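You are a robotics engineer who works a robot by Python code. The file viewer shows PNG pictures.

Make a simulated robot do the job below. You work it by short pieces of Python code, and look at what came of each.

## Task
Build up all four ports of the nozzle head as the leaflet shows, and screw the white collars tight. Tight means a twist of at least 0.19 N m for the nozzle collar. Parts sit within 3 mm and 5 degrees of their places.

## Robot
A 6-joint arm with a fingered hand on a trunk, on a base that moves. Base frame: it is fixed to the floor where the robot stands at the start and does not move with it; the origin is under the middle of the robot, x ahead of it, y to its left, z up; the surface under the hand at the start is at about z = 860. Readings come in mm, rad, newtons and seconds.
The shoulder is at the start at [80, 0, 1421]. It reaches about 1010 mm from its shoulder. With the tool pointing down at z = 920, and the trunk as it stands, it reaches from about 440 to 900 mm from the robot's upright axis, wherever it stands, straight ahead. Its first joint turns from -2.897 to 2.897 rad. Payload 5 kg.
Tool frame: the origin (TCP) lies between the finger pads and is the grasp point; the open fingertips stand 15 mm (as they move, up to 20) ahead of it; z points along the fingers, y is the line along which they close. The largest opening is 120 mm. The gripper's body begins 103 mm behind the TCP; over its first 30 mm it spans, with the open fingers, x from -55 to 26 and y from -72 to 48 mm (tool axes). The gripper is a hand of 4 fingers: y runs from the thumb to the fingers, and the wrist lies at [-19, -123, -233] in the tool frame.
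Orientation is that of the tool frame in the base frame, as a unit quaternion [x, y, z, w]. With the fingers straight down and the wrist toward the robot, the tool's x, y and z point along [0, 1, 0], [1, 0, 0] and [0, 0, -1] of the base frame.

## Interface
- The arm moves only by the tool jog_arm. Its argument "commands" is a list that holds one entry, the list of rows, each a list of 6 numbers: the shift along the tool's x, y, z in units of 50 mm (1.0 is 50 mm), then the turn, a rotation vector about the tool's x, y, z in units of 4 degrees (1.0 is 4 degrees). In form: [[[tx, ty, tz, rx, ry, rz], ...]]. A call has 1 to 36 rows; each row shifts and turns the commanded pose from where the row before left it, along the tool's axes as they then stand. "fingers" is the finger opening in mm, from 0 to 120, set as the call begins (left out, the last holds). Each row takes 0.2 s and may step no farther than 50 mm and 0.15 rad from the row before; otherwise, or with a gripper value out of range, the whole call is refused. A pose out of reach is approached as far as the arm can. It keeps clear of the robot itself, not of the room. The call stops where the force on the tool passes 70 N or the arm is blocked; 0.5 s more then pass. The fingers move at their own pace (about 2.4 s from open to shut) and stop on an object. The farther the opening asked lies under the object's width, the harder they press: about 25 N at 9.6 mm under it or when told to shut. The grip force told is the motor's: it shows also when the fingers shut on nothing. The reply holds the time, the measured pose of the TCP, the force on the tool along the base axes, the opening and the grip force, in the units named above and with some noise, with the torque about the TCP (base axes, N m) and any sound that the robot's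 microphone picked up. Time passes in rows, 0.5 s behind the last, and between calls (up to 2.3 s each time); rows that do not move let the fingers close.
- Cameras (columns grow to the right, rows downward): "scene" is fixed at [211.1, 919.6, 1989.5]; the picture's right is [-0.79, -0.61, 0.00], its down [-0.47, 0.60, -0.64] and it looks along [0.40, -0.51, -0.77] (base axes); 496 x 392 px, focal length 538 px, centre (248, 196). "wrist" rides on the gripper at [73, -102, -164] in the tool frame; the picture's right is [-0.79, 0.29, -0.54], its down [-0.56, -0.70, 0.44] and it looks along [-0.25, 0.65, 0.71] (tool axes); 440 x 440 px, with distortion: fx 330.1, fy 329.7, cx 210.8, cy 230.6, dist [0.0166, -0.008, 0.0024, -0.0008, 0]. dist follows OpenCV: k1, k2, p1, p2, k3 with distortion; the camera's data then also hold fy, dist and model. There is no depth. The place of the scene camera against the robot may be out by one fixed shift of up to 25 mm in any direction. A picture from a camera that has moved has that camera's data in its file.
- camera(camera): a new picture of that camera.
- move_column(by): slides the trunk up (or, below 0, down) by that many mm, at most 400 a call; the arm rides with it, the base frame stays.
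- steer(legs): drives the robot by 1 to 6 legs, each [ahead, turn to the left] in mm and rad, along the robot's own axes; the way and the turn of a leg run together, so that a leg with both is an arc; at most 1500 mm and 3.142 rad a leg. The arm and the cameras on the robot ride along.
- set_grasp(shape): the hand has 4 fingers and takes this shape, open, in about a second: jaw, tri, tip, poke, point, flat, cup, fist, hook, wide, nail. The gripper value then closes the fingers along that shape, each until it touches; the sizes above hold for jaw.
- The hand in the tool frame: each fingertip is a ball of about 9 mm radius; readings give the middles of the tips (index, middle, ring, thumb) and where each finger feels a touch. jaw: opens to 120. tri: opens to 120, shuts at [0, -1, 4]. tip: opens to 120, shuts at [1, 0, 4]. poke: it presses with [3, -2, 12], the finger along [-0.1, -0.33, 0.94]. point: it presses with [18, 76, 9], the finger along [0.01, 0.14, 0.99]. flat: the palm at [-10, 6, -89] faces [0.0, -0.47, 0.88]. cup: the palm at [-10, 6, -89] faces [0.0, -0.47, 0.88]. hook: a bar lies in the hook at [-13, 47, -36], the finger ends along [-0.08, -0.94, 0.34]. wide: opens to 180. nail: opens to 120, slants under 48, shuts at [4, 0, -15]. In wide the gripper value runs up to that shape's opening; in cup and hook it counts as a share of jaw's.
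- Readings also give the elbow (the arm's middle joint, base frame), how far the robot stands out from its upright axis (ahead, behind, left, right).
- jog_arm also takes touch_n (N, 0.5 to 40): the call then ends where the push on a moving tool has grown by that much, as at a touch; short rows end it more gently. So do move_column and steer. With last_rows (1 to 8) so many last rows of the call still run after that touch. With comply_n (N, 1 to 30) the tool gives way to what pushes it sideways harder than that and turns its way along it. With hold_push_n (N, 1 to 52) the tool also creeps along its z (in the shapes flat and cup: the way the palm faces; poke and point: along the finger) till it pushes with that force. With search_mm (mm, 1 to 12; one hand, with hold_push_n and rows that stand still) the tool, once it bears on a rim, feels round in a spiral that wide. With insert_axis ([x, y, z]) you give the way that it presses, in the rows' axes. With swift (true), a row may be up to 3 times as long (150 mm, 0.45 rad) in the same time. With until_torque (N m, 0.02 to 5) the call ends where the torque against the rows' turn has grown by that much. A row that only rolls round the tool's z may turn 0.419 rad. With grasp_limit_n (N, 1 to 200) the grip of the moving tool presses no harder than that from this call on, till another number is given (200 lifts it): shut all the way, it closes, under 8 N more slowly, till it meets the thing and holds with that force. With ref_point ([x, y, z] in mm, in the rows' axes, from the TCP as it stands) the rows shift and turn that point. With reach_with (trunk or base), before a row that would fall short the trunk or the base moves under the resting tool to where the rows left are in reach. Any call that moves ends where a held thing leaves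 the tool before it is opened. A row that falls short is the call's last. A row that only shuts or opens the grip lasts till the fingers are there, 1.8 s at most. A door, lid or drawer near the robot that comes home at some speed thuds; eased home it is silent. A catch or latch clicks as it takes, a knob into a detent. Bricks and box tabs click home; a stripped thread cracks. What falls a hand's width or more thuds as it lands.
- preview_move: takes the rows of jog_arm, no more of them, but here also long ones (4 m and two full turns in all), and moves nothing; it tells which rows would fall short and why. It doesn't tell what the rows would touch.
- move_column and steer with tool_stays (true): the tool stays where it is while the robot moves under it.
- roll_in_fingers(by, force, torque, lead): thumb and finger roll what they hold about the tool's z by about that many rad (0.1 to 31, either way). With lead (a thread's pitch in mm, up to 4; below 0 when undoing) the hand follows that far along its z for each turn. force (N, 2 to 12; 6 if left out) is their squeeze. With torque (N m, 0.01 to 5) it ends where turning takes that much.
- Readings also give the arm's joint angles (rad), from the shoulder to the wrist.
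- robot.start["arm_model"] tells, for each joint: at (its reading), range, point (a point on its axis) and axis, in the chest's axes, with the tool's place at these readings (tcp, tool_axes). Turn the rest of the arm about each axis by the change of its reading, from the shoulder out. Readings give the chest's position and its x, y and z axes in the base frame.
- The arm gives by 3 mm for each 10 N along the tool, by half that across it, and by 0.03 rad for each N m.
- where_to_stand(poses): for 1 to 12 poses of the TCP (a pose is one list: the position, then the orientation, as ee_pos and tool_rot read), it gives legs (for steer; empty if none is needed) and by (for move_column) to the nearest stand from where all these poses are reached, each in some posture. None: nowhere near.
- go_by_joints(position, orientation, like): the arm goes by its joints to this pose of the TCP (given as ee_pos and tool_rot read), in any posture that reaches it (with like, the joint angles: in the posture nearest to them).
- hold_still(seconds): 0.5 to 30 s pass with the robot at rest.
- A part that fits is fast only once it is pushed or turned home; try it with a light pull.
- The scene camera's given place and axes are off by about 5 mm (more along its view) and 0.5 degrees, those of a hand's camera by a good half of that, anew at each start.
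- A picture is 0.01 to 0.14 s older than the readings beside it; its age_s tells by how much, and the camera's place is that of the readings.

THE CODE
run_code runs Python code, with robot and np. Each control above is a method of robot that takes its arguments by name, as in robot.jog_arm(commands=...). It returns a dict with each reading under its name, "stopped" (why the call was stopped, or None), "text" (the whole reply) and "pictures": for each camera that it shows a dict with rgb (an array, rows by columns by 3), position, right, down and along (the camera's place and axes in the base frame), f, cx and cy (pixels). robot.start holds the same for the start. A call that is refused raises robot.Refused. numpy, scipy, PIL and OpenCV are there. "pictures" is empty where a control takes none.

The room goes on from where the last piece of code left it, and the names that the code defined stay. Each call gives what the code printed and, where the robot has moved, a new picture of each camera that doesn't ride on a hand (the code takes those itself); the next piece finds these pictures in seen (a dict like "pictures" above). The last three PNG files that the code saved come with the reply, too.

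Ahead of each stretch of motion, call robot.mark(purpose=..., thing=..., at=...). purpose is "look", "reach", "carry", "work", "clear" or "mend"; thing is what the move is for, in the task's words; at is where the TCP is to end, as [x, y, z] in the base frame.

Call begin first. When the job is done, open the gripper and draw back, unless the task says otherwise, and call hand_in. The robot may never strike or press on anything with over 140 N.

Request:
begin()

```text
The code runs in /workdir/runs/start0.
clock: 0.0
ee_pos: [696.2, 160.1, 1125.5]
tool_rot: [0.707, 0.707, 0.0, 0.001]
contact_force: [-0.4, 0.3, 0.6]
moment: [0.01, -0.03, 0.0]
width: 119.7
gripper_force: 0.1
shape: jaw
fingertips: [[7.6, 67.6, 3.4], [-13.8, 69.5, 5.3], [-35.9, 68.7, 0.4], [-0.3, -68.6, 2.0]]
joint angles: [-0.279, 0.634, 0.0, 1.84, -0.173, -1.843, 0.178]
elbow: [343.5, 73.6, 1115.6]
trunk travel left (down, up): [-700.0, 140.0]
robot x, y, heading: [-0.6, 0.1, 0.001]
stands out: [788.0, 296.0, 338.0, 338.0]
chest position: [-0.8, 0.0, 1420.9]
chest axes: [[1.0, 0.0, -0.0001], [0.0, 1.0, -0.0001], [0.0001, 0.0001, 1.0]]
at 0 s; pictures: scene
```

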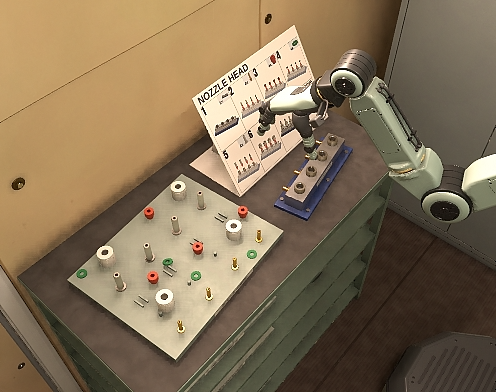

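```python
import numpy as np, cv2, json
from PIL import Image
print({k:(v if k!='pictures' else list(v.keys())) for k,v in robot.start.items()})
s=robot.camera(camera='scene'); w=robot.camera(camera='wrist')
print(w['text'])
P=w['pictures']['wrist']; print({k:v for k,v in P.items() if k!='rgb'})
S=s['pictures']['scene']; print({k:v for k,v in S.items() if k!='rgb'})
Image.fromarray(S['rgb']).resize((496*3,392*3),Image.LANCZOS).save('s.png')
Image.fromarray(P['rgb']).resize((440*2,440*2),Image.LANCZOS).save('w.png')
```

```text
{'stopped': None, 'text': 'clock: 0.0\nee_pos: [696.2, 160.1, 1125.5]\ntool_rot: [0.707, 0.707, 0.0, 0.001]\ncontact_force: [-0.4, 0.3, 0.6]\nmoment: [0.01, -0.03, 0.0]\nwidth: 119.7\ngripper_force: 0.1\nshape: jaw\nfingertips: [[7.6, 67.6, 3.4], [-13.8, 69.5, 5.3], [-35.9, 68.7, 0.4], [-0.3, -68.6, 2.0]]\njoint angles: [-0.279, 0.634, 0.0, 1.84, -0.173, -1.843, 0.178]\nelbow: [343.5, 73.6, 1115.6]\ntrunk travel left (down, up): [-700.0, 140.0]\nrobot x, y, heading: [-0.6, 0.1, 0.001]\nstands out: [788.0, 296.0, 338.0, 338.0]\nchest position: [-0.8, 0.0, 1420.9]\nchest axes: [[1.0, 0.0, -0.0001], [0.0, 1.0, -0.0001], [0.0001, 0.0001, 1.0]]', 'clock': 0.0, 'ee_pos': [696.2, 160.1, 1125.5], 'tool_rot': [0.707, 0.707, 0.0, 0.001], 'contact_force': [-0.4, 0.3, 0.6], 'moment': [0.01, -0.03, 0.0], 'width': 119.7, 'gripper_force': 0.1, 'shape': 'jaw', 'fingertips': [[7.6, 67.6, 3.4], [-13.8, 69.5, 5.3], [-35.9, 68.7, 0.4], [-0.3, -68.6, 2.0]], 'joint angles': [-0.279, 0.634, 0.0, 1.84, -0.173, -1.843, 0.178], 'elbow': [343.5, 73.6, 1115.6], 'trunk travel left (down, up)': [-700.0, 140.0], 'robot x, y, heading': [-0.6, 0.1, 0.001], 'stands out': [788.0, 296.0, 338.0, 338.0], 'chest position': [-0.8, 0.0, 1420.9], 'chest axes': [[1.0, 0.0, -0.0001], [0.0,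 1.0, -0.0001], [0.0001, 0.0001, 1.0]], 'pictures': ['scene', 'wrist'], 'arm_model': {'at': [-0.27855, 0.6339, 0.0, 1.84028, -0.17244, -1.84324, 0.17767], 'range': [[-2.86234, 2.86234], [-1.15192, 2.16421], [0.0, 0.0], [0.03491, 2.56563], [-2.86234, 2.86234], [-2.00713, 2.00713], [-3.00197, 3.00197]], 'point': [[79.8, -0.1, 105.1], [79.9, -0.1, 0.1], [149.4, 19.8, -98.3], [341.7, 74.8, -305.0], [435.7, 101.7, -243.5], [573.2, 141.0, -61.9], [615.3, 141.1, -117.8]], 'axis': [[0.0001, 0.0001, -1.0], [0.275, -0.9614, 0.0], [0.0, 0.0, 0.0], [0.275, -0.9614, 0.0], [0.595, 0.1702, 0.7855], [0.1414, -0.9843, 0.1061], [0.602, 0.0003, -0.7985]], 'slides': [False, False, False, False, False, False, False], 'tcp': [696.1, 160.6, -294.9], 'tool_axes': [[-0.0002, 1.0, 0.0003], [1.0, 0.0002, 0.0002], [0.0002, 0.0003, -1.0]]}}
taken
{'position': array([ 594.7,  234.3, 1288.5]), 'right': array([ 0.288 , -0.7901,  0.541 ]), 'down': array([-0.7011, -0.5588, -0.443 ]), 'along': array([ 0.6523, -0.2517, -0.7149]), 'f': 330.1, 'cx': 210.8, 'cy': 230.6, 'fy': 329.7, 'dist': array([ 0.0166, -0.008 ,  0.0024, -0.0008,  0.    ]), 'model': 'radial', 'age_s': 0.03}
{'position': array([ 211.1,  919.6, 1989.5]), 'right': array([-0.7895, -0.6137,  0.    ]), 'down': array([-0.4696,  0.6041, -0.6438]), 'along': array([ 0.3951, -0.5083, -0.7652]), 'f': 538.5, 'cx': 248.0, 'cy': 196.0, 'age_s': 0.045}
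at 0 s; pictures: s.png, w.png
```

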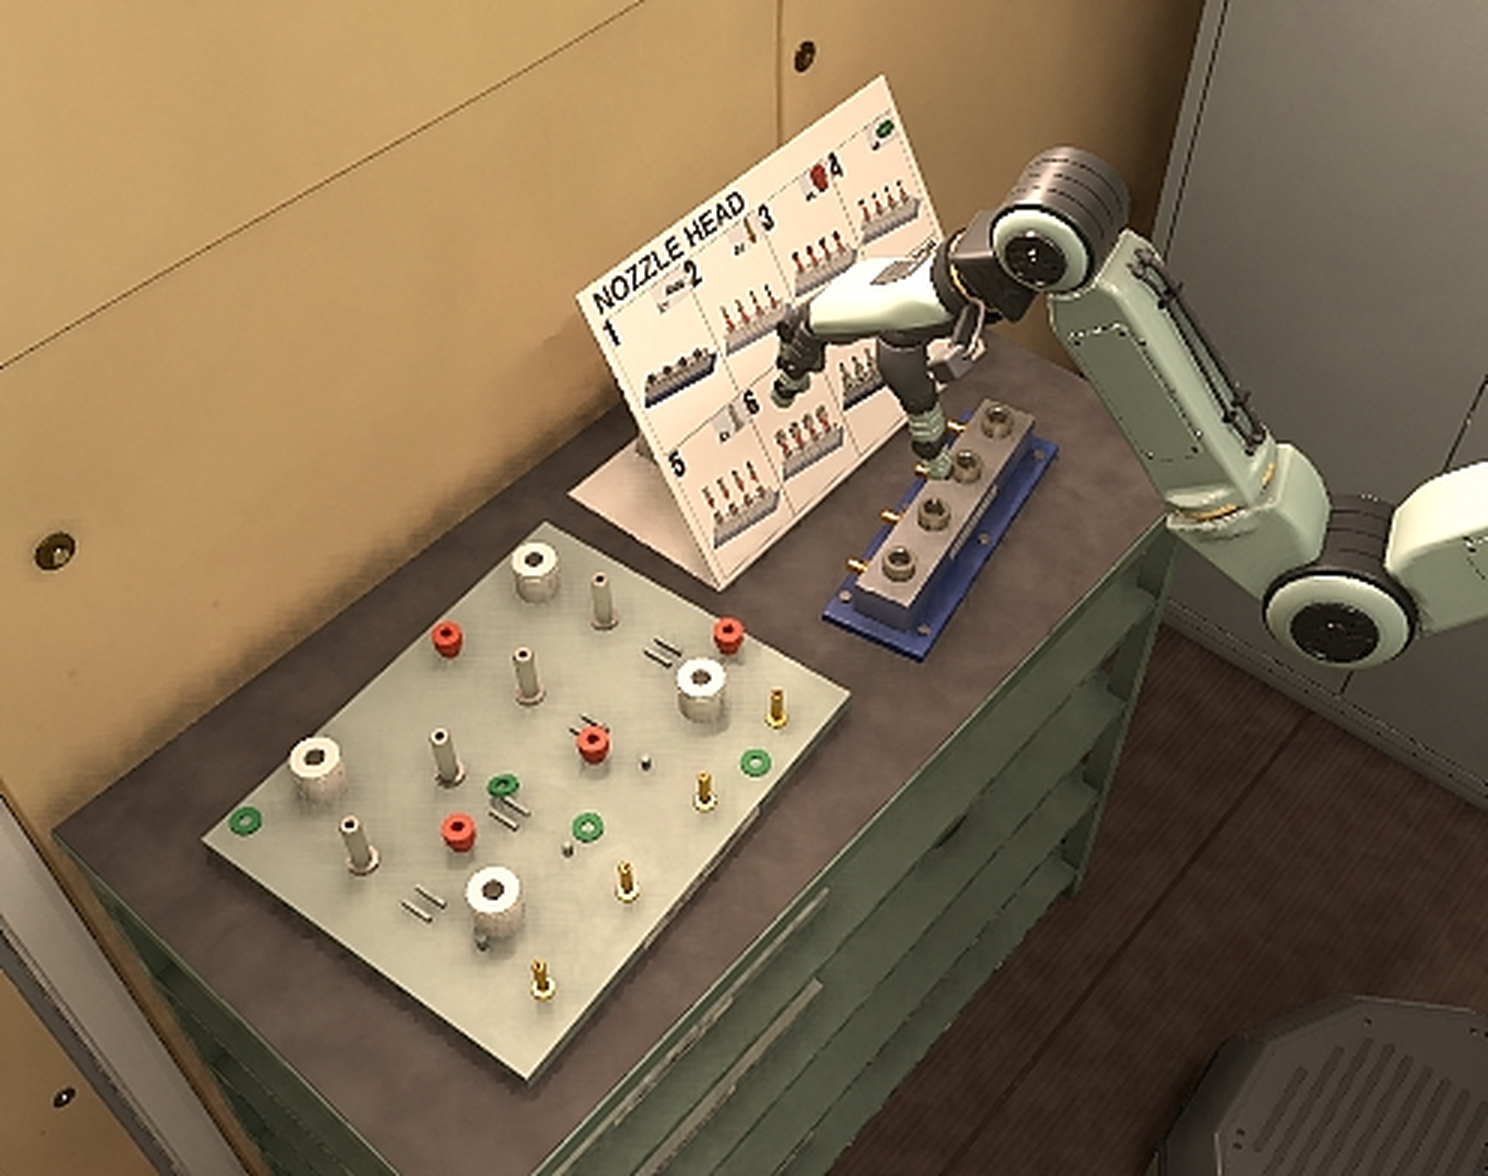

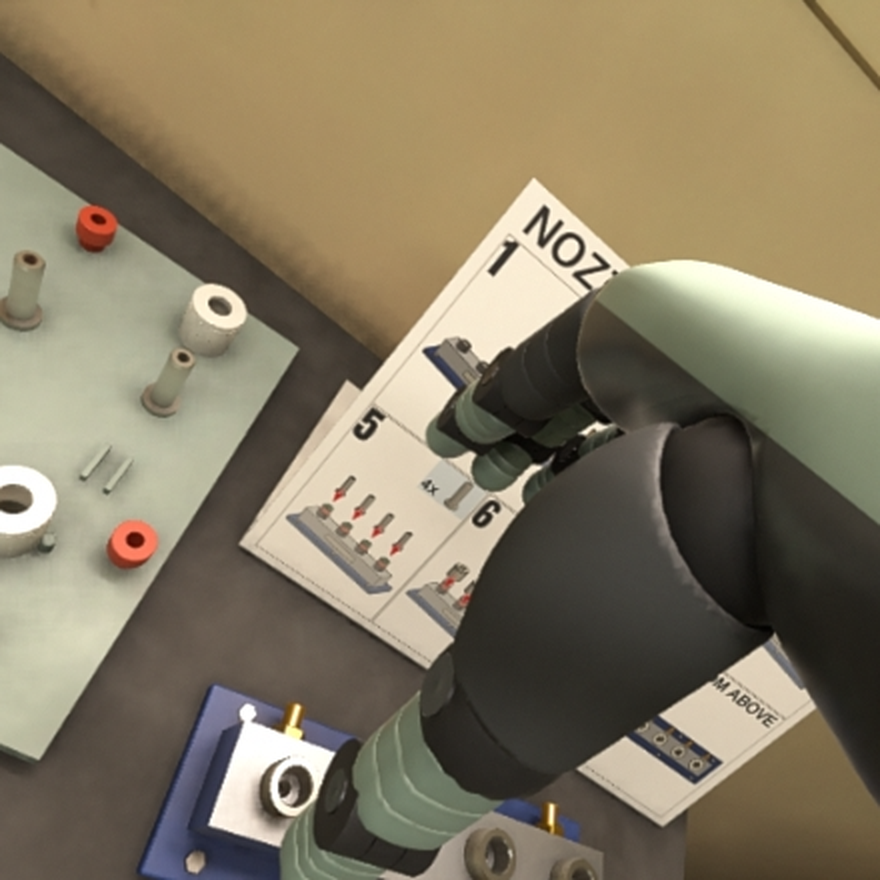

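```python
def avg(cam,n=8):
    ps=[robot.camera(camera=cam)['pictures'][cam] for i in range(n)]
    P=dict(ps[-1]); P['rgb']=np.mean([p['rgb'].astype(np.float32) for p in ps],0)
    for k in ('position','right','down','along'): P[k]=np.mean([p[k] for p in ps],0)
    return P
def crop(P,x0,y0,x1,y1,k,name,gam=1.0):
    im=P['rgb'] if isinstance(P,dict) else P
    a=np.clip(im[y0:y1,x0:x1],0,255).astype(np.float32)
    a=cv2.resize(a,None,fx=k,fy=k,interpolation=cv2.INTER_CUBIC)
    a=255*(np.clip(a,0,255)/255)**gam
    Image.fromarray(a.astype(np.uint8)).save(name)
S0=avg('scene',12); W0=avg('wrist',12)
crop(S0,185,20,330,200,7,'a.png')
crop(S0,60,165,290,365,6,'b.png')
crop(S0,265,120,365,230,10,'c.png')
print(robot.camera(camera='scene')['text'])
```

```text
taken
at 0 s; pictures: a.png, b.png, c.png
```

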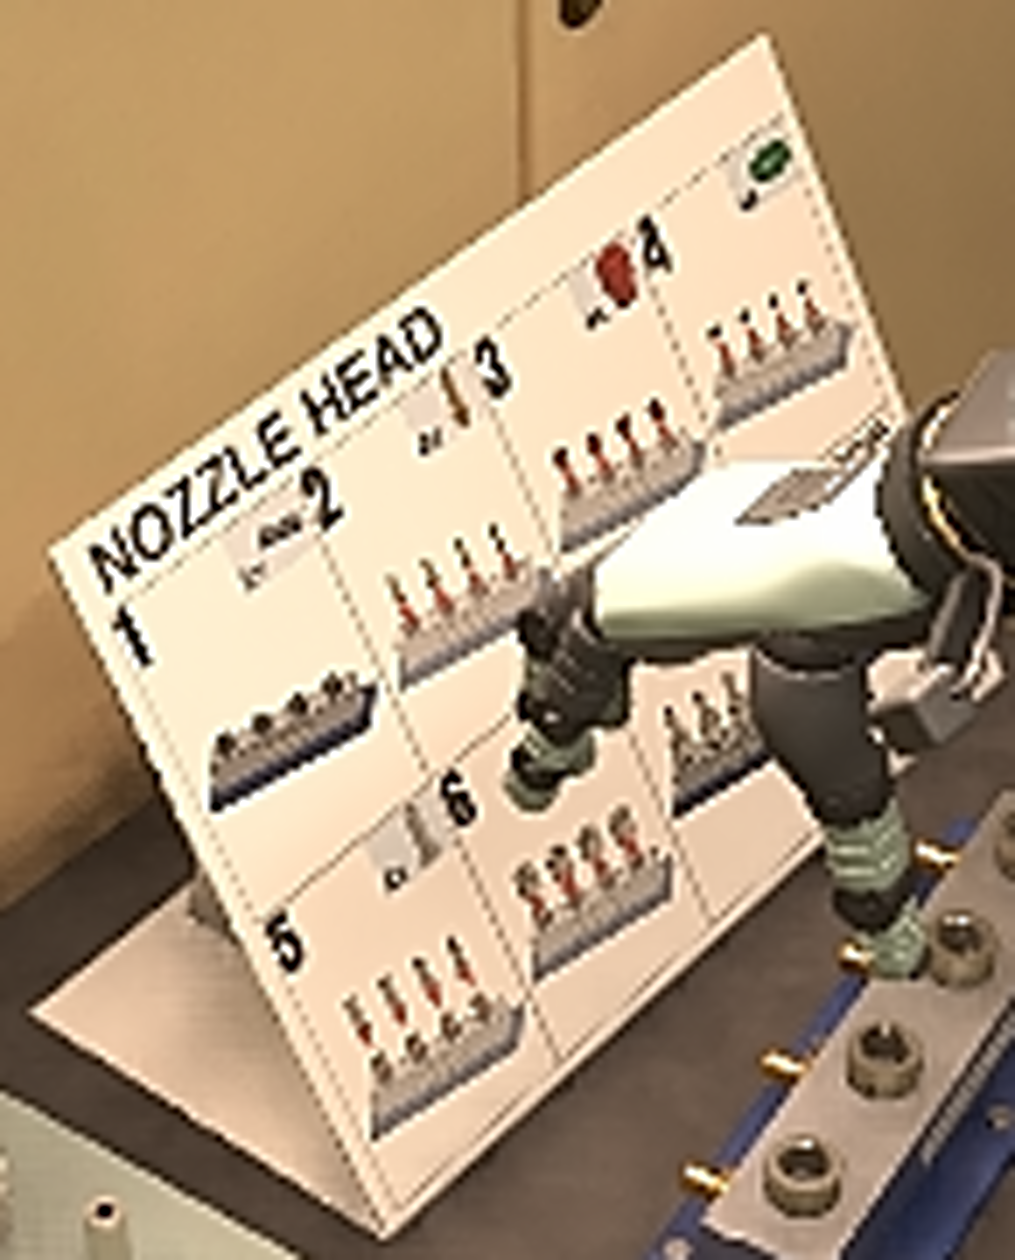

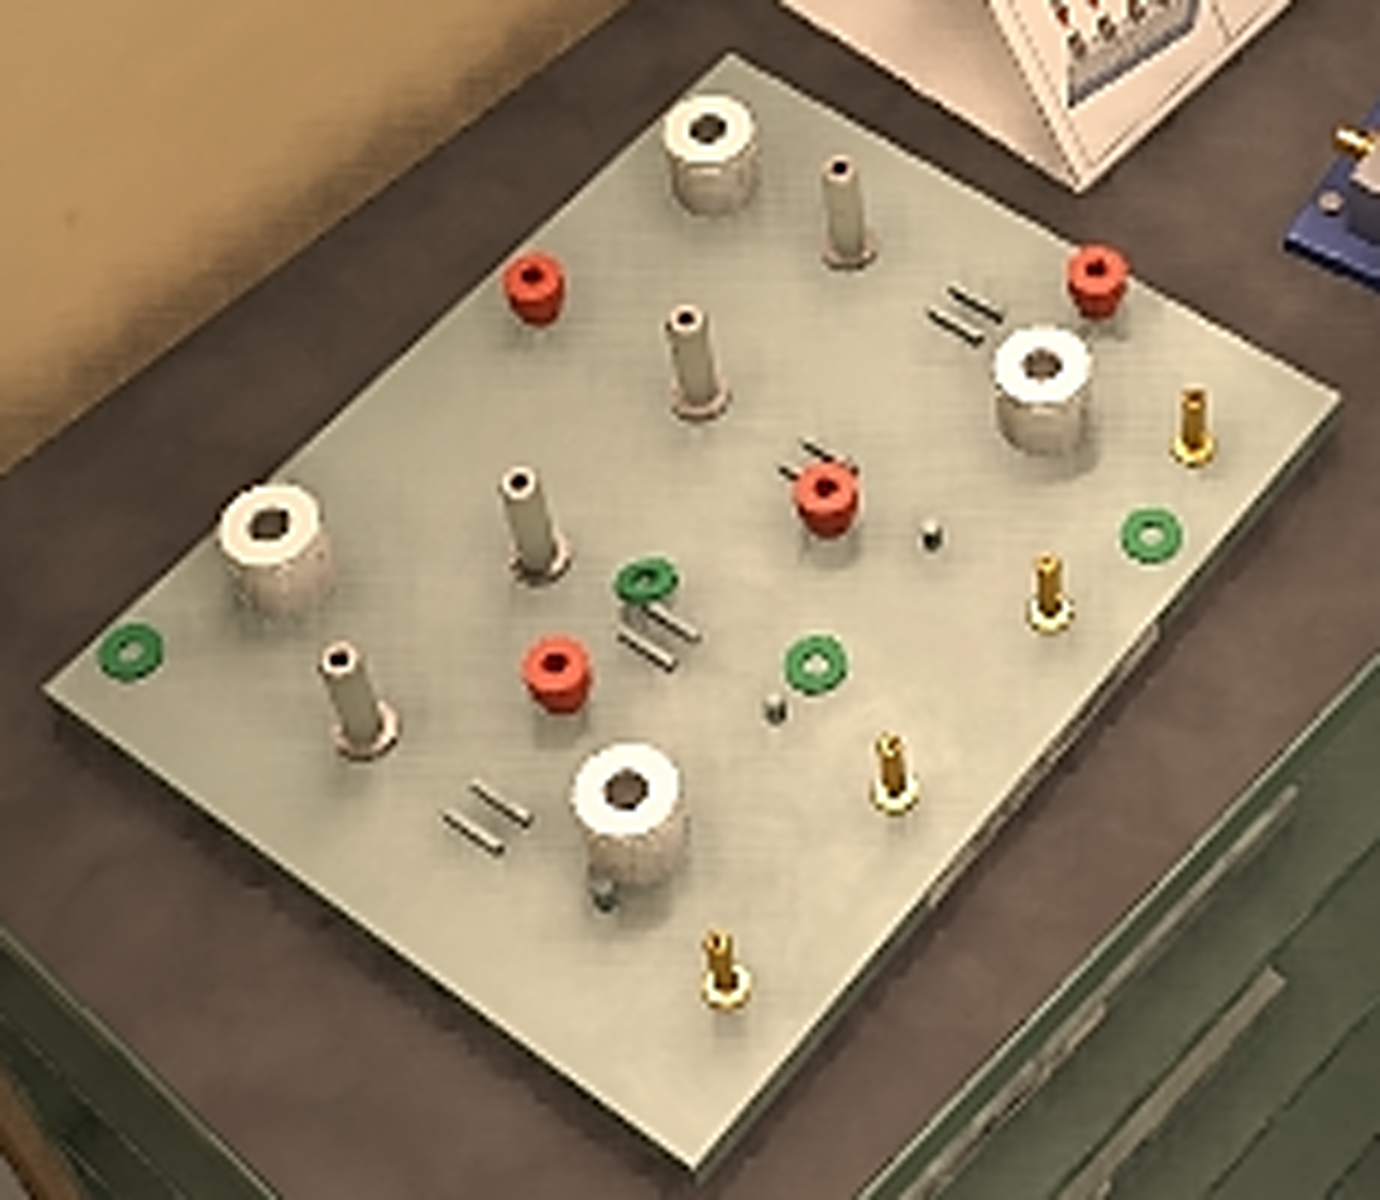

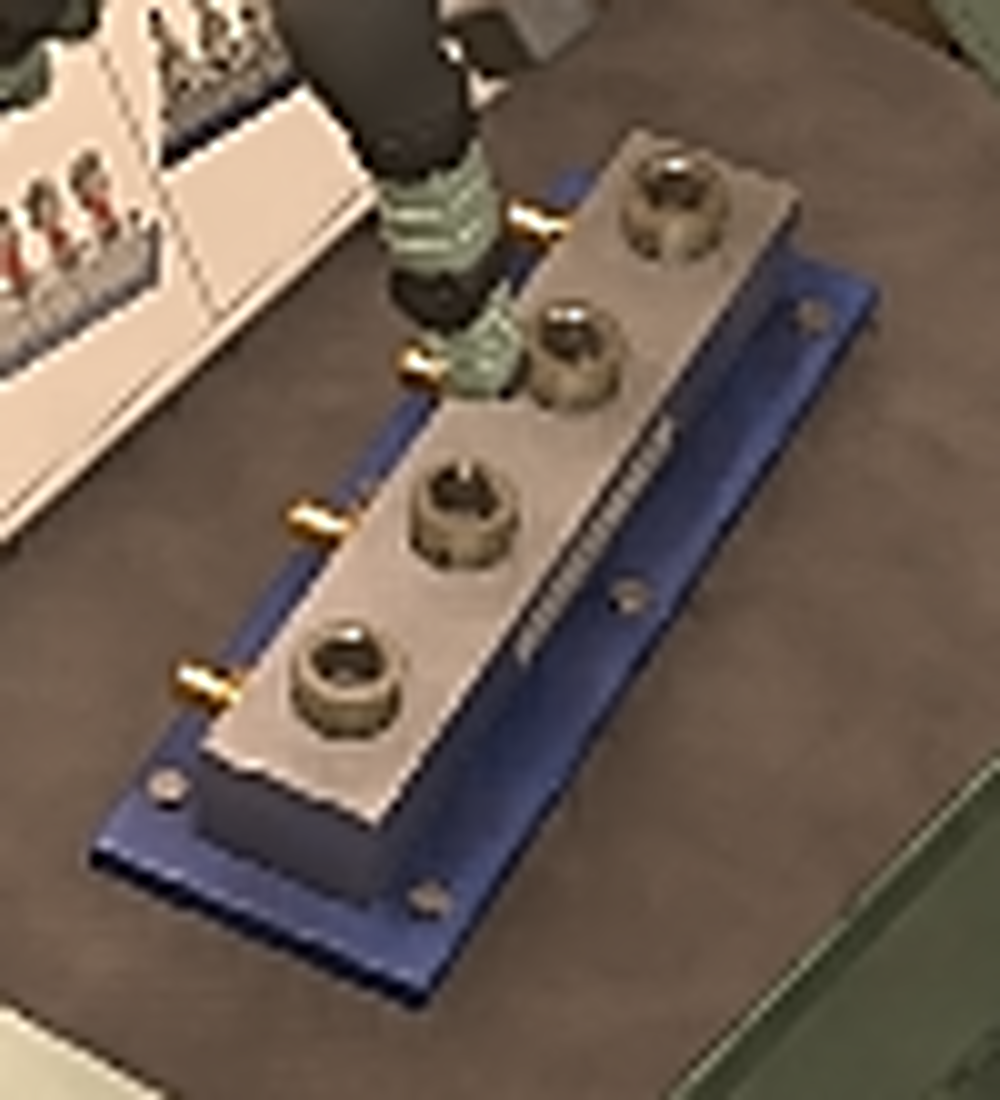

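```python
from scipy.spatial.transform import Rotation as Rot
def ray(P,u,v):
    if 'dist' in P:
        K=np.array([[P['f'],0,P['cx']],[0,P['fy'],P['cy']],[0,0,1.]])
        x,y=cv2.undistortPoints(np.array([[[u,v]]],float),K,np.array(P['dist'],float))[0,0]
    else:
        x,y=(u-P['cx'])/P['f'],(v-P['cy'])/P['f']
    d=x*np.array(P['right'])+y*np.array(P['down'])+np.array(P['along'])
    return np.array(P['position'],float),d/np.linalg.norm(d)
def onz(P,u,v,z):
    o,d=ray(P,u,v); return o+d*(z-o[2])/d[2]
def proj(P,X):
    X=np.atleast_2d(np.array(X,float))-P['position']
    x=X@P['right']/(X@P['along']); y=X@P['down']/(X@P['along'])
    if 'dist' in P:
        k1,k2,p1,p2,k3=P['dist']; r2=x*x+y*y; c=1+k1*r2+k2*r2*r2
        x,y=x*c+2*p1*x*y+p2*(r2+2*x*x),y*c+p1*(r2+2*y*y)+2*p2*x*y
        return np.c_[P['f']*x+P['cx'],P['fy']*y+P['cy']]
    return np.c_[P['f']*x+P['cx'],P['f']*y+P['cy']]
def tri(obs):
    A=np.zeros((3,3));b=np.zeros(3);rs=[]
    for P,u,v in obs:
        o,d=ray(P,u,v); M=np.eye(3)-np.outer(d,d); A+=M;b+=M@o; rs.append((o,M))
    X=np.linalg.solve(A,b)
    return X,[round(float(np.linalg.norm(M@(X-o))),1) for o,M in rs]
np.set_printoptions(precision=2,suppress=True,linewidth=160)
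def c2(x,y,x0,y0,k): return (x0+(x+.5)/k-.5, y0+(y+.5)/k-.5)
sb=lambda x,y:c2(x,y,60,165,6); sc=lambda x,y:c2(x,y,265,120,10); sa=lambda x,y:c2(x,y,185,20,7); ww=lambda x,y:c2(x,y,0,0,2)
for n,a,b in [('tray corner far',sb(730,53),ww(299,348)),('tray corner near',sb(1341,398),ww(40,759)),('collar1 top',sb(708,129),ww(219,305)),('nozzle top',sb(840,168),ww(182,357)),('nozzle2 top',sb(685,318),ww(30,260)),('red far',sb(532,276),ww(98,219)),('red near',sb(1097,269),ww(135,540)),('collar2',sb(1042,365),ww(12,499)),('port1',sc(348,660),ww(291,783)),('leaf TL',sa(48,550),ww(533,178)),('leaf BL',sa(385,1238),ww(240,545)),('blue corner',sc(90,850),ww(213,686))]:
    print(n,*tri([(S0,*a),(W0,*b)]))
for n,p,z in [('tray c3',sb(697,1165),870),('tray c4',sb(43,688),870),('brass1',sb(1193,448),872),('brass2',sb(1049,612),872),('brass3',sb(894,793),872),('brass4',sb(726,987),872),
  ('port1',sc(348,660),915),('port2',sc(464,495),915),('port3',sc(574,335),915),('port4',sc(677,183),915),('leafTR',sa(765,35),1050)]:
    print(n,onz(S0,*p,z))
crop(W0,0,90,160,300,6,'a.png')
crop(W0,110,170,260,340,7,'b.png')
crop(W0,60,320,340,440,5,'c.png')
```

```text
tray corner far [983.79 231.12 883.37] [4.0, 4.0]
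tray corner near [649.69 216.08 871.99] [5.0, 5.0]
collar1 top [935.53 293.65 920.47] [4.3, 4.3]
nozzle top [863.9  286.19 938.28] [4.3, 4.3]
nozzle2 top [862.81 385.3  935.23] [4.4, 4.4]
red far [948.71 393.33 905.87] [4.8, 4.8]
red near [759.72 243.24 905.57] [4.8, 4.8]
collar2 [740.59 304.44 916.67] [4.8, 4.8]
port1 [679.84 104.7  927.1 ] [4.8, 4.8]
leaf TL [ 960.27  182.77 1129.12] [1.6, 1.6]
leaf BL [813.96 186.18 864.12] [4.0, 4.0]
blue corner [723.04 155.08 865.77] [4.3, 4.3]
tray c3 [629.96 635.71 870.  ]
tray c4 [972.64 649.87 870.  ]
brass1 [679.1 274.4 872. ]
brass2 [676.03 375.52 872.  ]
brass3 [671.69 477.53 872.  ]
brass4 [667.97 578.45 872.  ]
port1 [680.65  93.72 915.  ]
port2 [689.45  24.98 915.  ]
port3 [698.99 -44.88 915.  ]
port4 [ 708.89 -114.54  915.  ]
leafTR [1011.6  -342.92 1050.  ]
at 0 s; pictures: a.png, b.png, c.png
```

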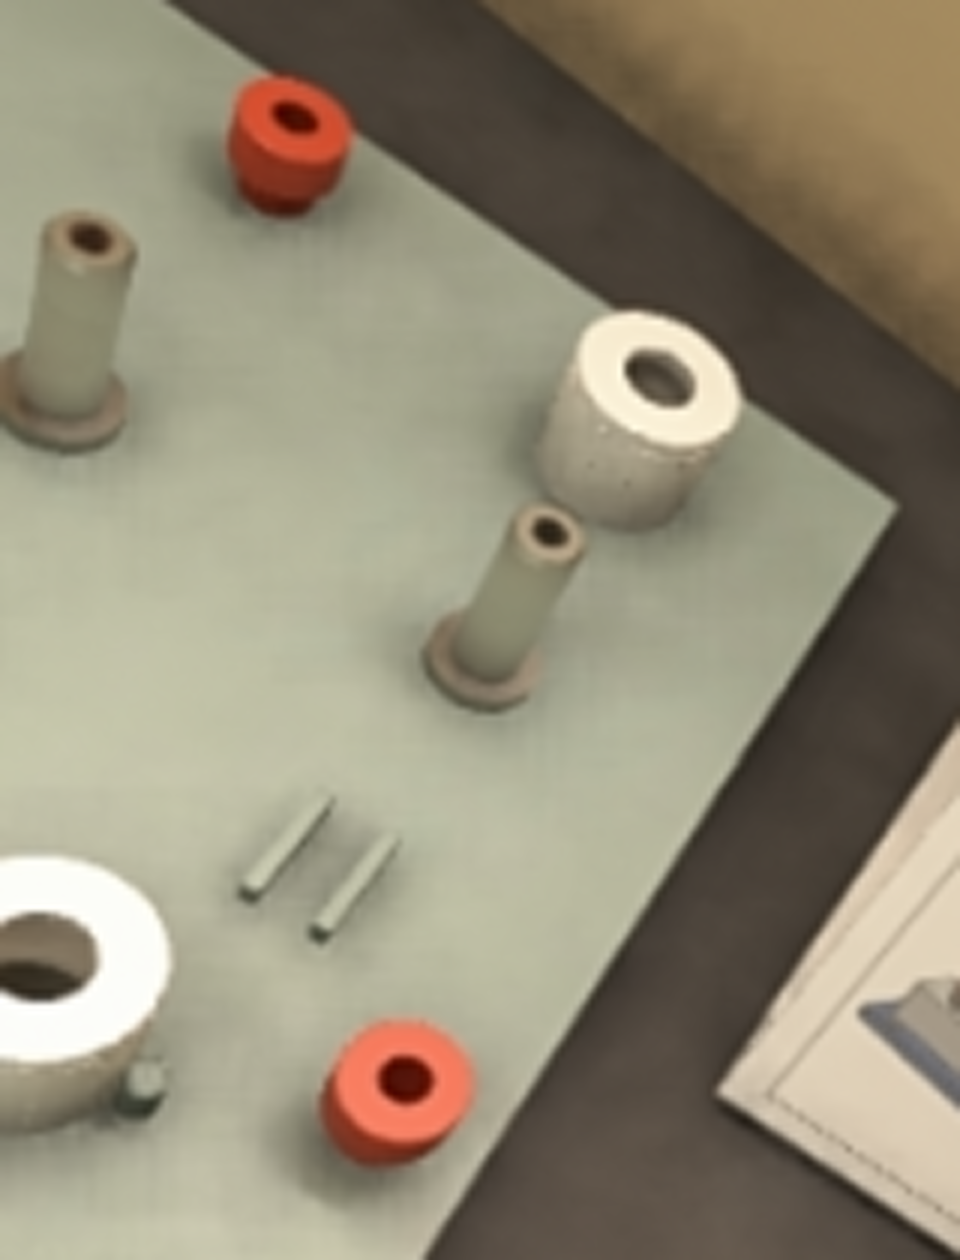

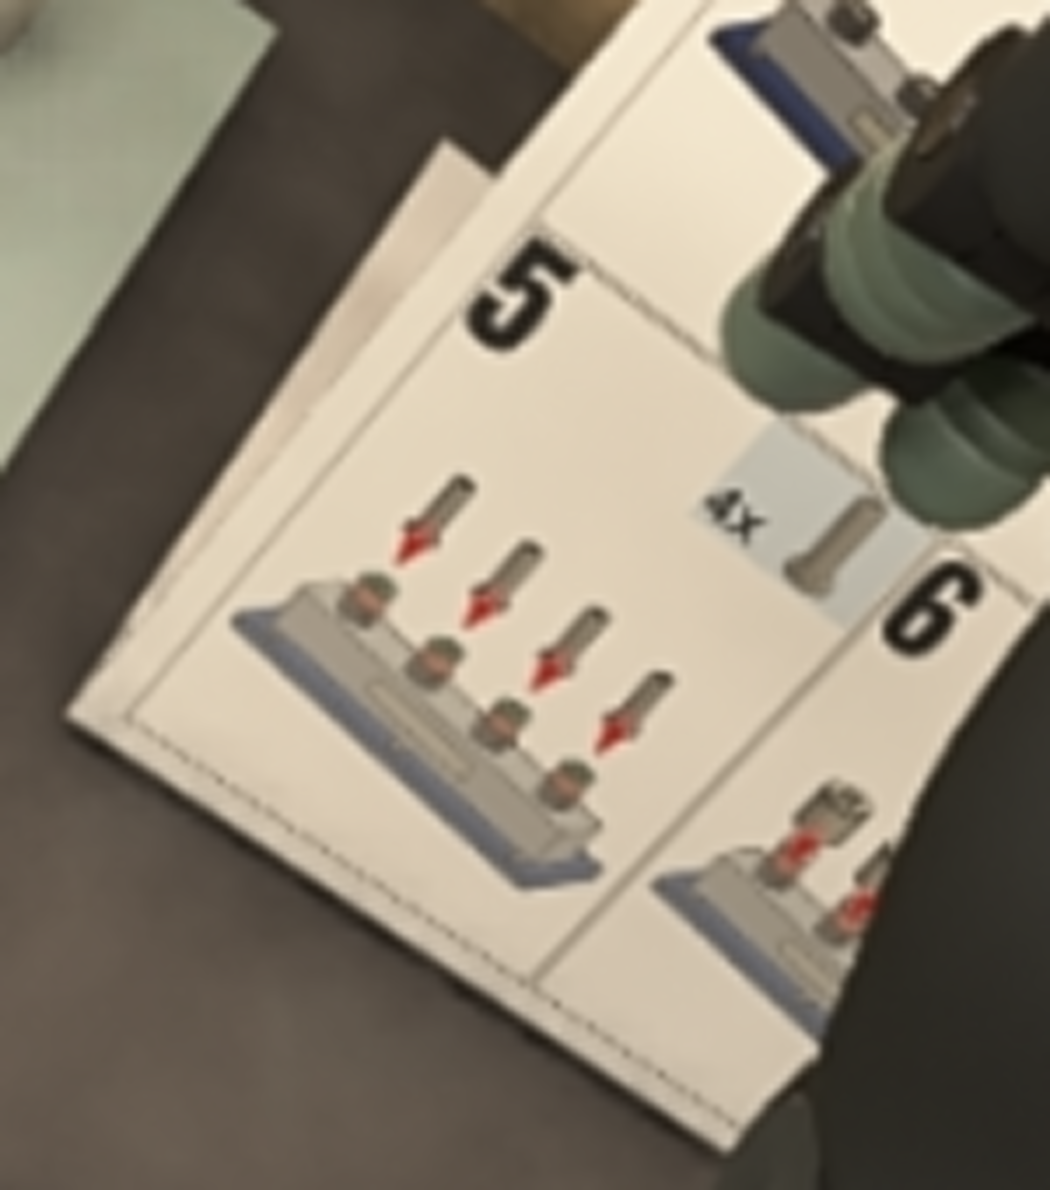

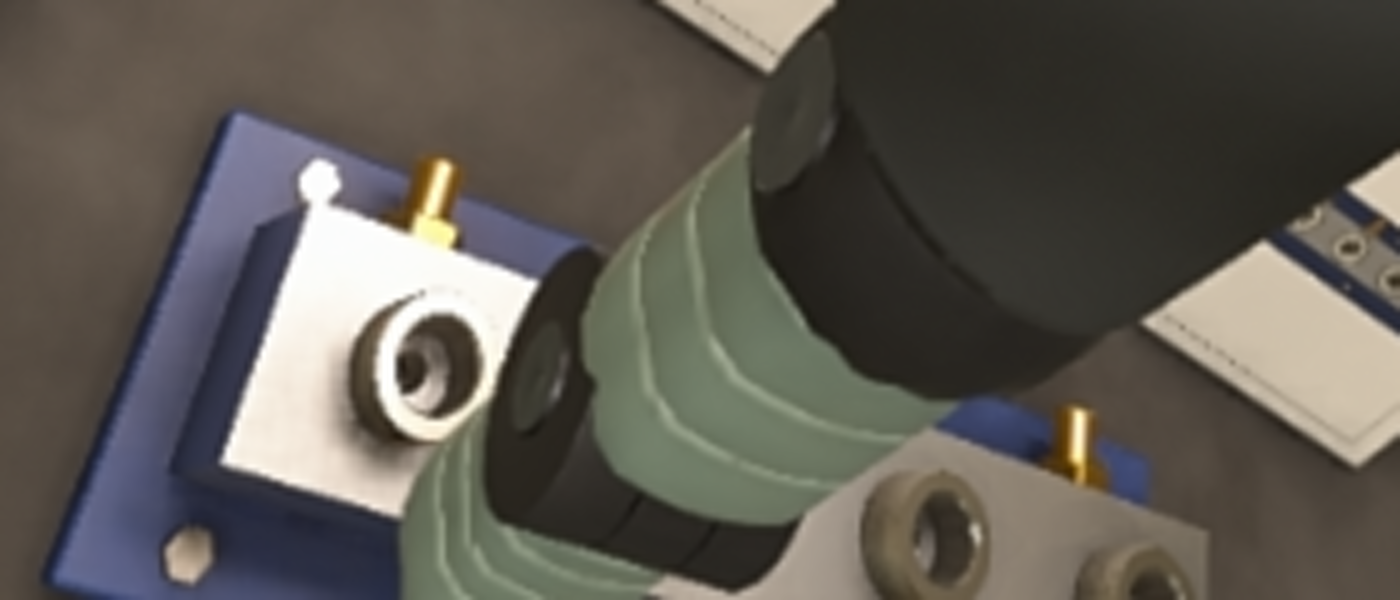

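```python
R0=np.array([[0,1,0],[1,0,0],[0,0,-1.]]).T
LOG=[]; ST={'p':np.array(robot.start['ee_pos']),'R':Rot.from_quat(robot.start['tool_rot']).as_matrix(),'r':robot.start}
ST['cp']=ST['p'].copy(); ST['cR']=ST['R'].copy()
def upd(r,show=True):
    ST['p']=np.array(r['ee_pos']); ST['R']=Rot.from_quat(r['tool_rot']).as_matrix(); ST['r']=r; LOG.append({k:v for k,v in r.items() if k!='pictures'})
    if show:
        rv=Rot.from_matrix(ST['R']@R0.T).as_rotvec()
        print('t',r['clock'],'p',r['ee_pos'],'rv',np.degrees(rv),'F',r['contact_force'],'M',r['moment'],'w',r['width'],'g',r['gripper_force'],'stop:',r['stopped'])
        known=('clock','ee_pos','tool_rot','contact_force','moment','width','gripper_force','shape','fingertips','joint angles','elbow','trunk travel','robot x','stands out','chest')
        ex=[l for l in r['text'].split('\n') if not l.startswith(known)]
        if ex: print('   ',' | '.join(ex))
    return r
def Rz(deg): return Rot.from_euler('z',deg,degrees=True).as_matrix()@R0
def rows_of(poses,p0=None,Rr=None):
    p=ST['cp'] if p0 is None else p0; R=ST['cR'] if Rr is None else Rr; rows=[]
    for q,Q in poses:
        rows.append([*(R.T@(q-p)/50),*(np.degrees(Rot.from_matrix(R.T@Q).as_rotvec())/4)]); p,R=q,Q
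    return [[float(x) for x in r] for r in rows]
def path(pts,R=None,v=42,acc=14,vend=None,blend=30,wmax=0.12,rspan=(0,1)):
    # smooth path from commanded pose through pts (corners rounded), eased in and out
    P=[ST['cp']]+[np.array(p,float) for p in pts]; D=[P[0]]
    for i in range(1,len(P)-1):
        a,b,c=P[i-1],P[i],P[i+1]; la,lc=np.linalg.norm(b-a),np.linalg.norm(c-b)
        ra=min(blend,la*(0.7 if i==1 else .5)); rc=min(blend,lc*(0.7 if i==len(P)-2 else .5))
        s,e=b+(a-b)*ra/max(la,1e-6),b+(c-b)*rc/max(lc,1e-6)
        for t in np.linspace(0,1,12): D.append((1-t)**2*s+2*t*(1-t)*b+t*t*e)
    D.append(P[-1]); D=np.array(D); s=np.r_[0,np.cumsum(np.linalg.norm(np.diff(D,axis=0),axis=1))]; L=s[-1]
    R=ST['cR'] if R is None else R; rv=Rot.from_matrix(ST['cR'].T@R).as_rotvec(); ang=np.linalg.norm(rv)
    for n in range(1,37):
        k=np.arange(n); st=np.minimum(v,np.minimum(acc*(k+.8),acc*(n-k-.3)))
        if st.sum()<L: continue
        f=np.cumsum(st)/st.sum(); g=np.clip((f-rspan[0])/(rspan[1]-rspan[0]),0,1)
        if ang*np.max(np.diff(np.r_[0,g]))<=wmax: break
    return [(np.array([np.interp(x*L,s,D[:,j]) for j in range(3)]),ST['cR']@Rot.from_rotvec(rv*y).as_matrix()) for x,y in zip(f,g)]
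def run(poses,show=True,**kw):
    r=robot.jog_arm(commands=[rows_of(poses)],**kw); ST['cp'],ST['cR']=poses[-1][0].copy(),poses[-1][1].copy()
    upd(r,show)
    if show: print('    cmd-meas',ST['cp']-ST['p'],np.degrees(Rot.from_matrix(ST['cR']@ST['R'].T).as_rotvec()))
    return r
def go(pts,R=None,fingers=None,show=True,kw={},**pk):
    k=dict(kw)
    if fingers is not None: k['fingers']=float(fingers)
    return run(path(pts,R,**pk),show,**k)
VIEWS={'W0':W0}
W0['tp']=ST['p'].copy(); W0['tR']=ST['R'].copy()
def look(name,n=6):
    P=avg('wrist',n); P['tp']=ST['p'].copy(); P['tR']=ST['R'].copy(); P['tips']=np.array(ST['r']['fingertips']); P['w']=ST['r']['width']; VIEWS[name]=P; return P
robot.mark(purpose='look',thing='leaflet',at=[696,-75,1060])
r=upd(robot.set_grasp(shape='tip')); print(r['fingertips'])
r=go([[696,-75,1060]],R0,fingers=30); print(r['text'])
W1=look('W1'); crop(W1,0,0,440,440,2.5,'w.png')
```

```text
t 0.9 p [696.1, 160.1, 1125.6] rv [-0.08 -0.08  0.  ] F [0.8, -0.5, 0.3] M [-0.02, -0.01, 0.02] w 116.0 g 0.0 stop: None
[[0.6, 64.4, 4.3], [-11.4, -3.4, -50.3], [-33.0, -7.7, -62.7], [-0.6, -70.5, 2.3]]
t 3.2 p [696.6, -75.1, 1061.7] rv [0. 0. 0.] F [-0.1, 0.5, 0.3] M [0.01, 0.0, -0.03] w 28.6 g 0.1 stop: None
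    joints allow a turn about the tool's z of: [1.396, -1.222]
    cmd-meas [-0.6  0.1 -1.7] [-0. -0.  0.]
clock: 3.2
ee_pos: [696.6, -75.1, 1061.7]
tool_rot: [0.707, 0.707, 0.0, 0.0]
contact_force: [-0.1, 0.5, 0.3]
moment: [0.01, 0.0, -0.03]
width: 28.6
gripper_force: 0.1
shape: tip
fingertips: [[2.0, 20.1, 3.9], [-10.6, -4.8, -56.1], [-32.7, -7.7, -66.6], [-0.5, -22.5, 3.3]]
joint angles: [0.19, 0.508, 0.0, 1.834, 0.117, -1.703, -0.138]
elbow: [310.1, -44.0, 1086.7]
joints allow a turn about the tool's z of: [1.396, -1.222]
trunk travel left (down, up): [-700.0, 140.0]
robot x, y, heading: [-0.6, 0.1, 0.001]
stands out: [750.0, 296.0, 338.0, 338.0]
chest position: [-0.8, -0.3, 1420.9]
chest axes: [[1.0, 0.0, 0.0], [0.0, 1.0, 0.0001], [0.0, -0.0001, 1.0]]
at 3 s; pictures: scene, w.png
```

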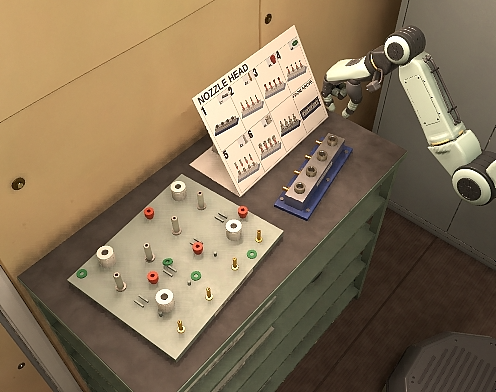

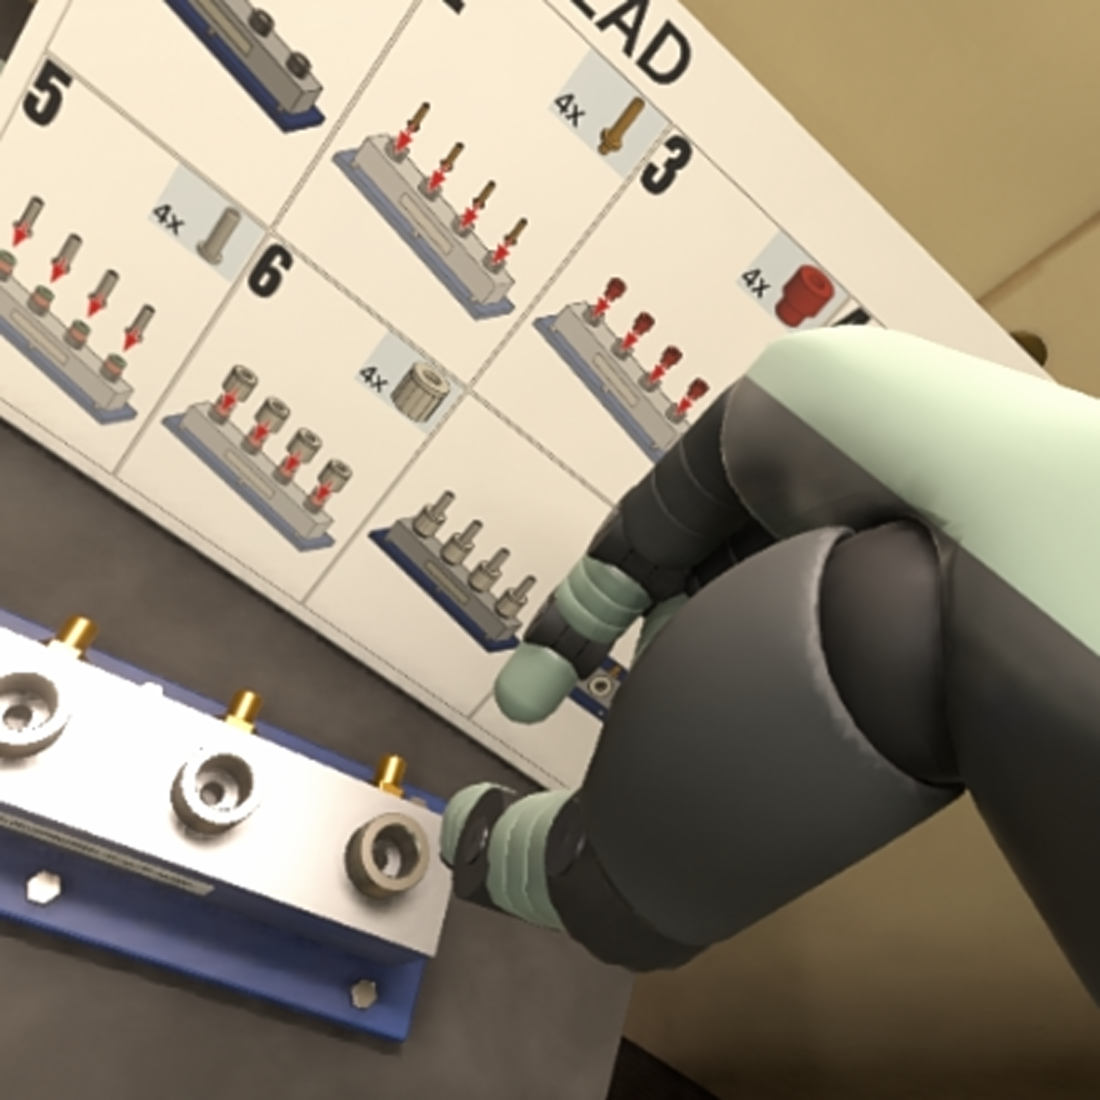

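```python
S1=avg('scene',12)
def rect(P,O,U,V,w,h,k,name=None):
    uu,vv=np.meshgrid(np.arange(int(w*k))/k,np.arange(int(h*k))/k)
    X=np.array(O)+uu[...,None]*np.array(U)+vv[...,None]*np.array(V)
    q=proj(P,X.reshape(-1,3)).reshape(*uu.shape,2).astype(np.float32)
    im=np.clip(cv2.remap(P['rgb'].astype(np.float32),q[...,0],q[...,1],cv2.INTER_CUBIC),0,255).astype(np.uint8)
    if name: Image.fromarray(im).save(name)
    return im
V=np.array([814-960,0,864-1129.]);V/=np.linalg.norm(V)
rect(W1,[960,190,1129],[0,-1,0],V,380,310,4,'a.png')
crop(W1,210,10,350,140,9,'b.png')
crop(W1,0,235,190,375,7,'c.png')
```

```text
at 3 s; pictures: a.png, b.png, c.png
```

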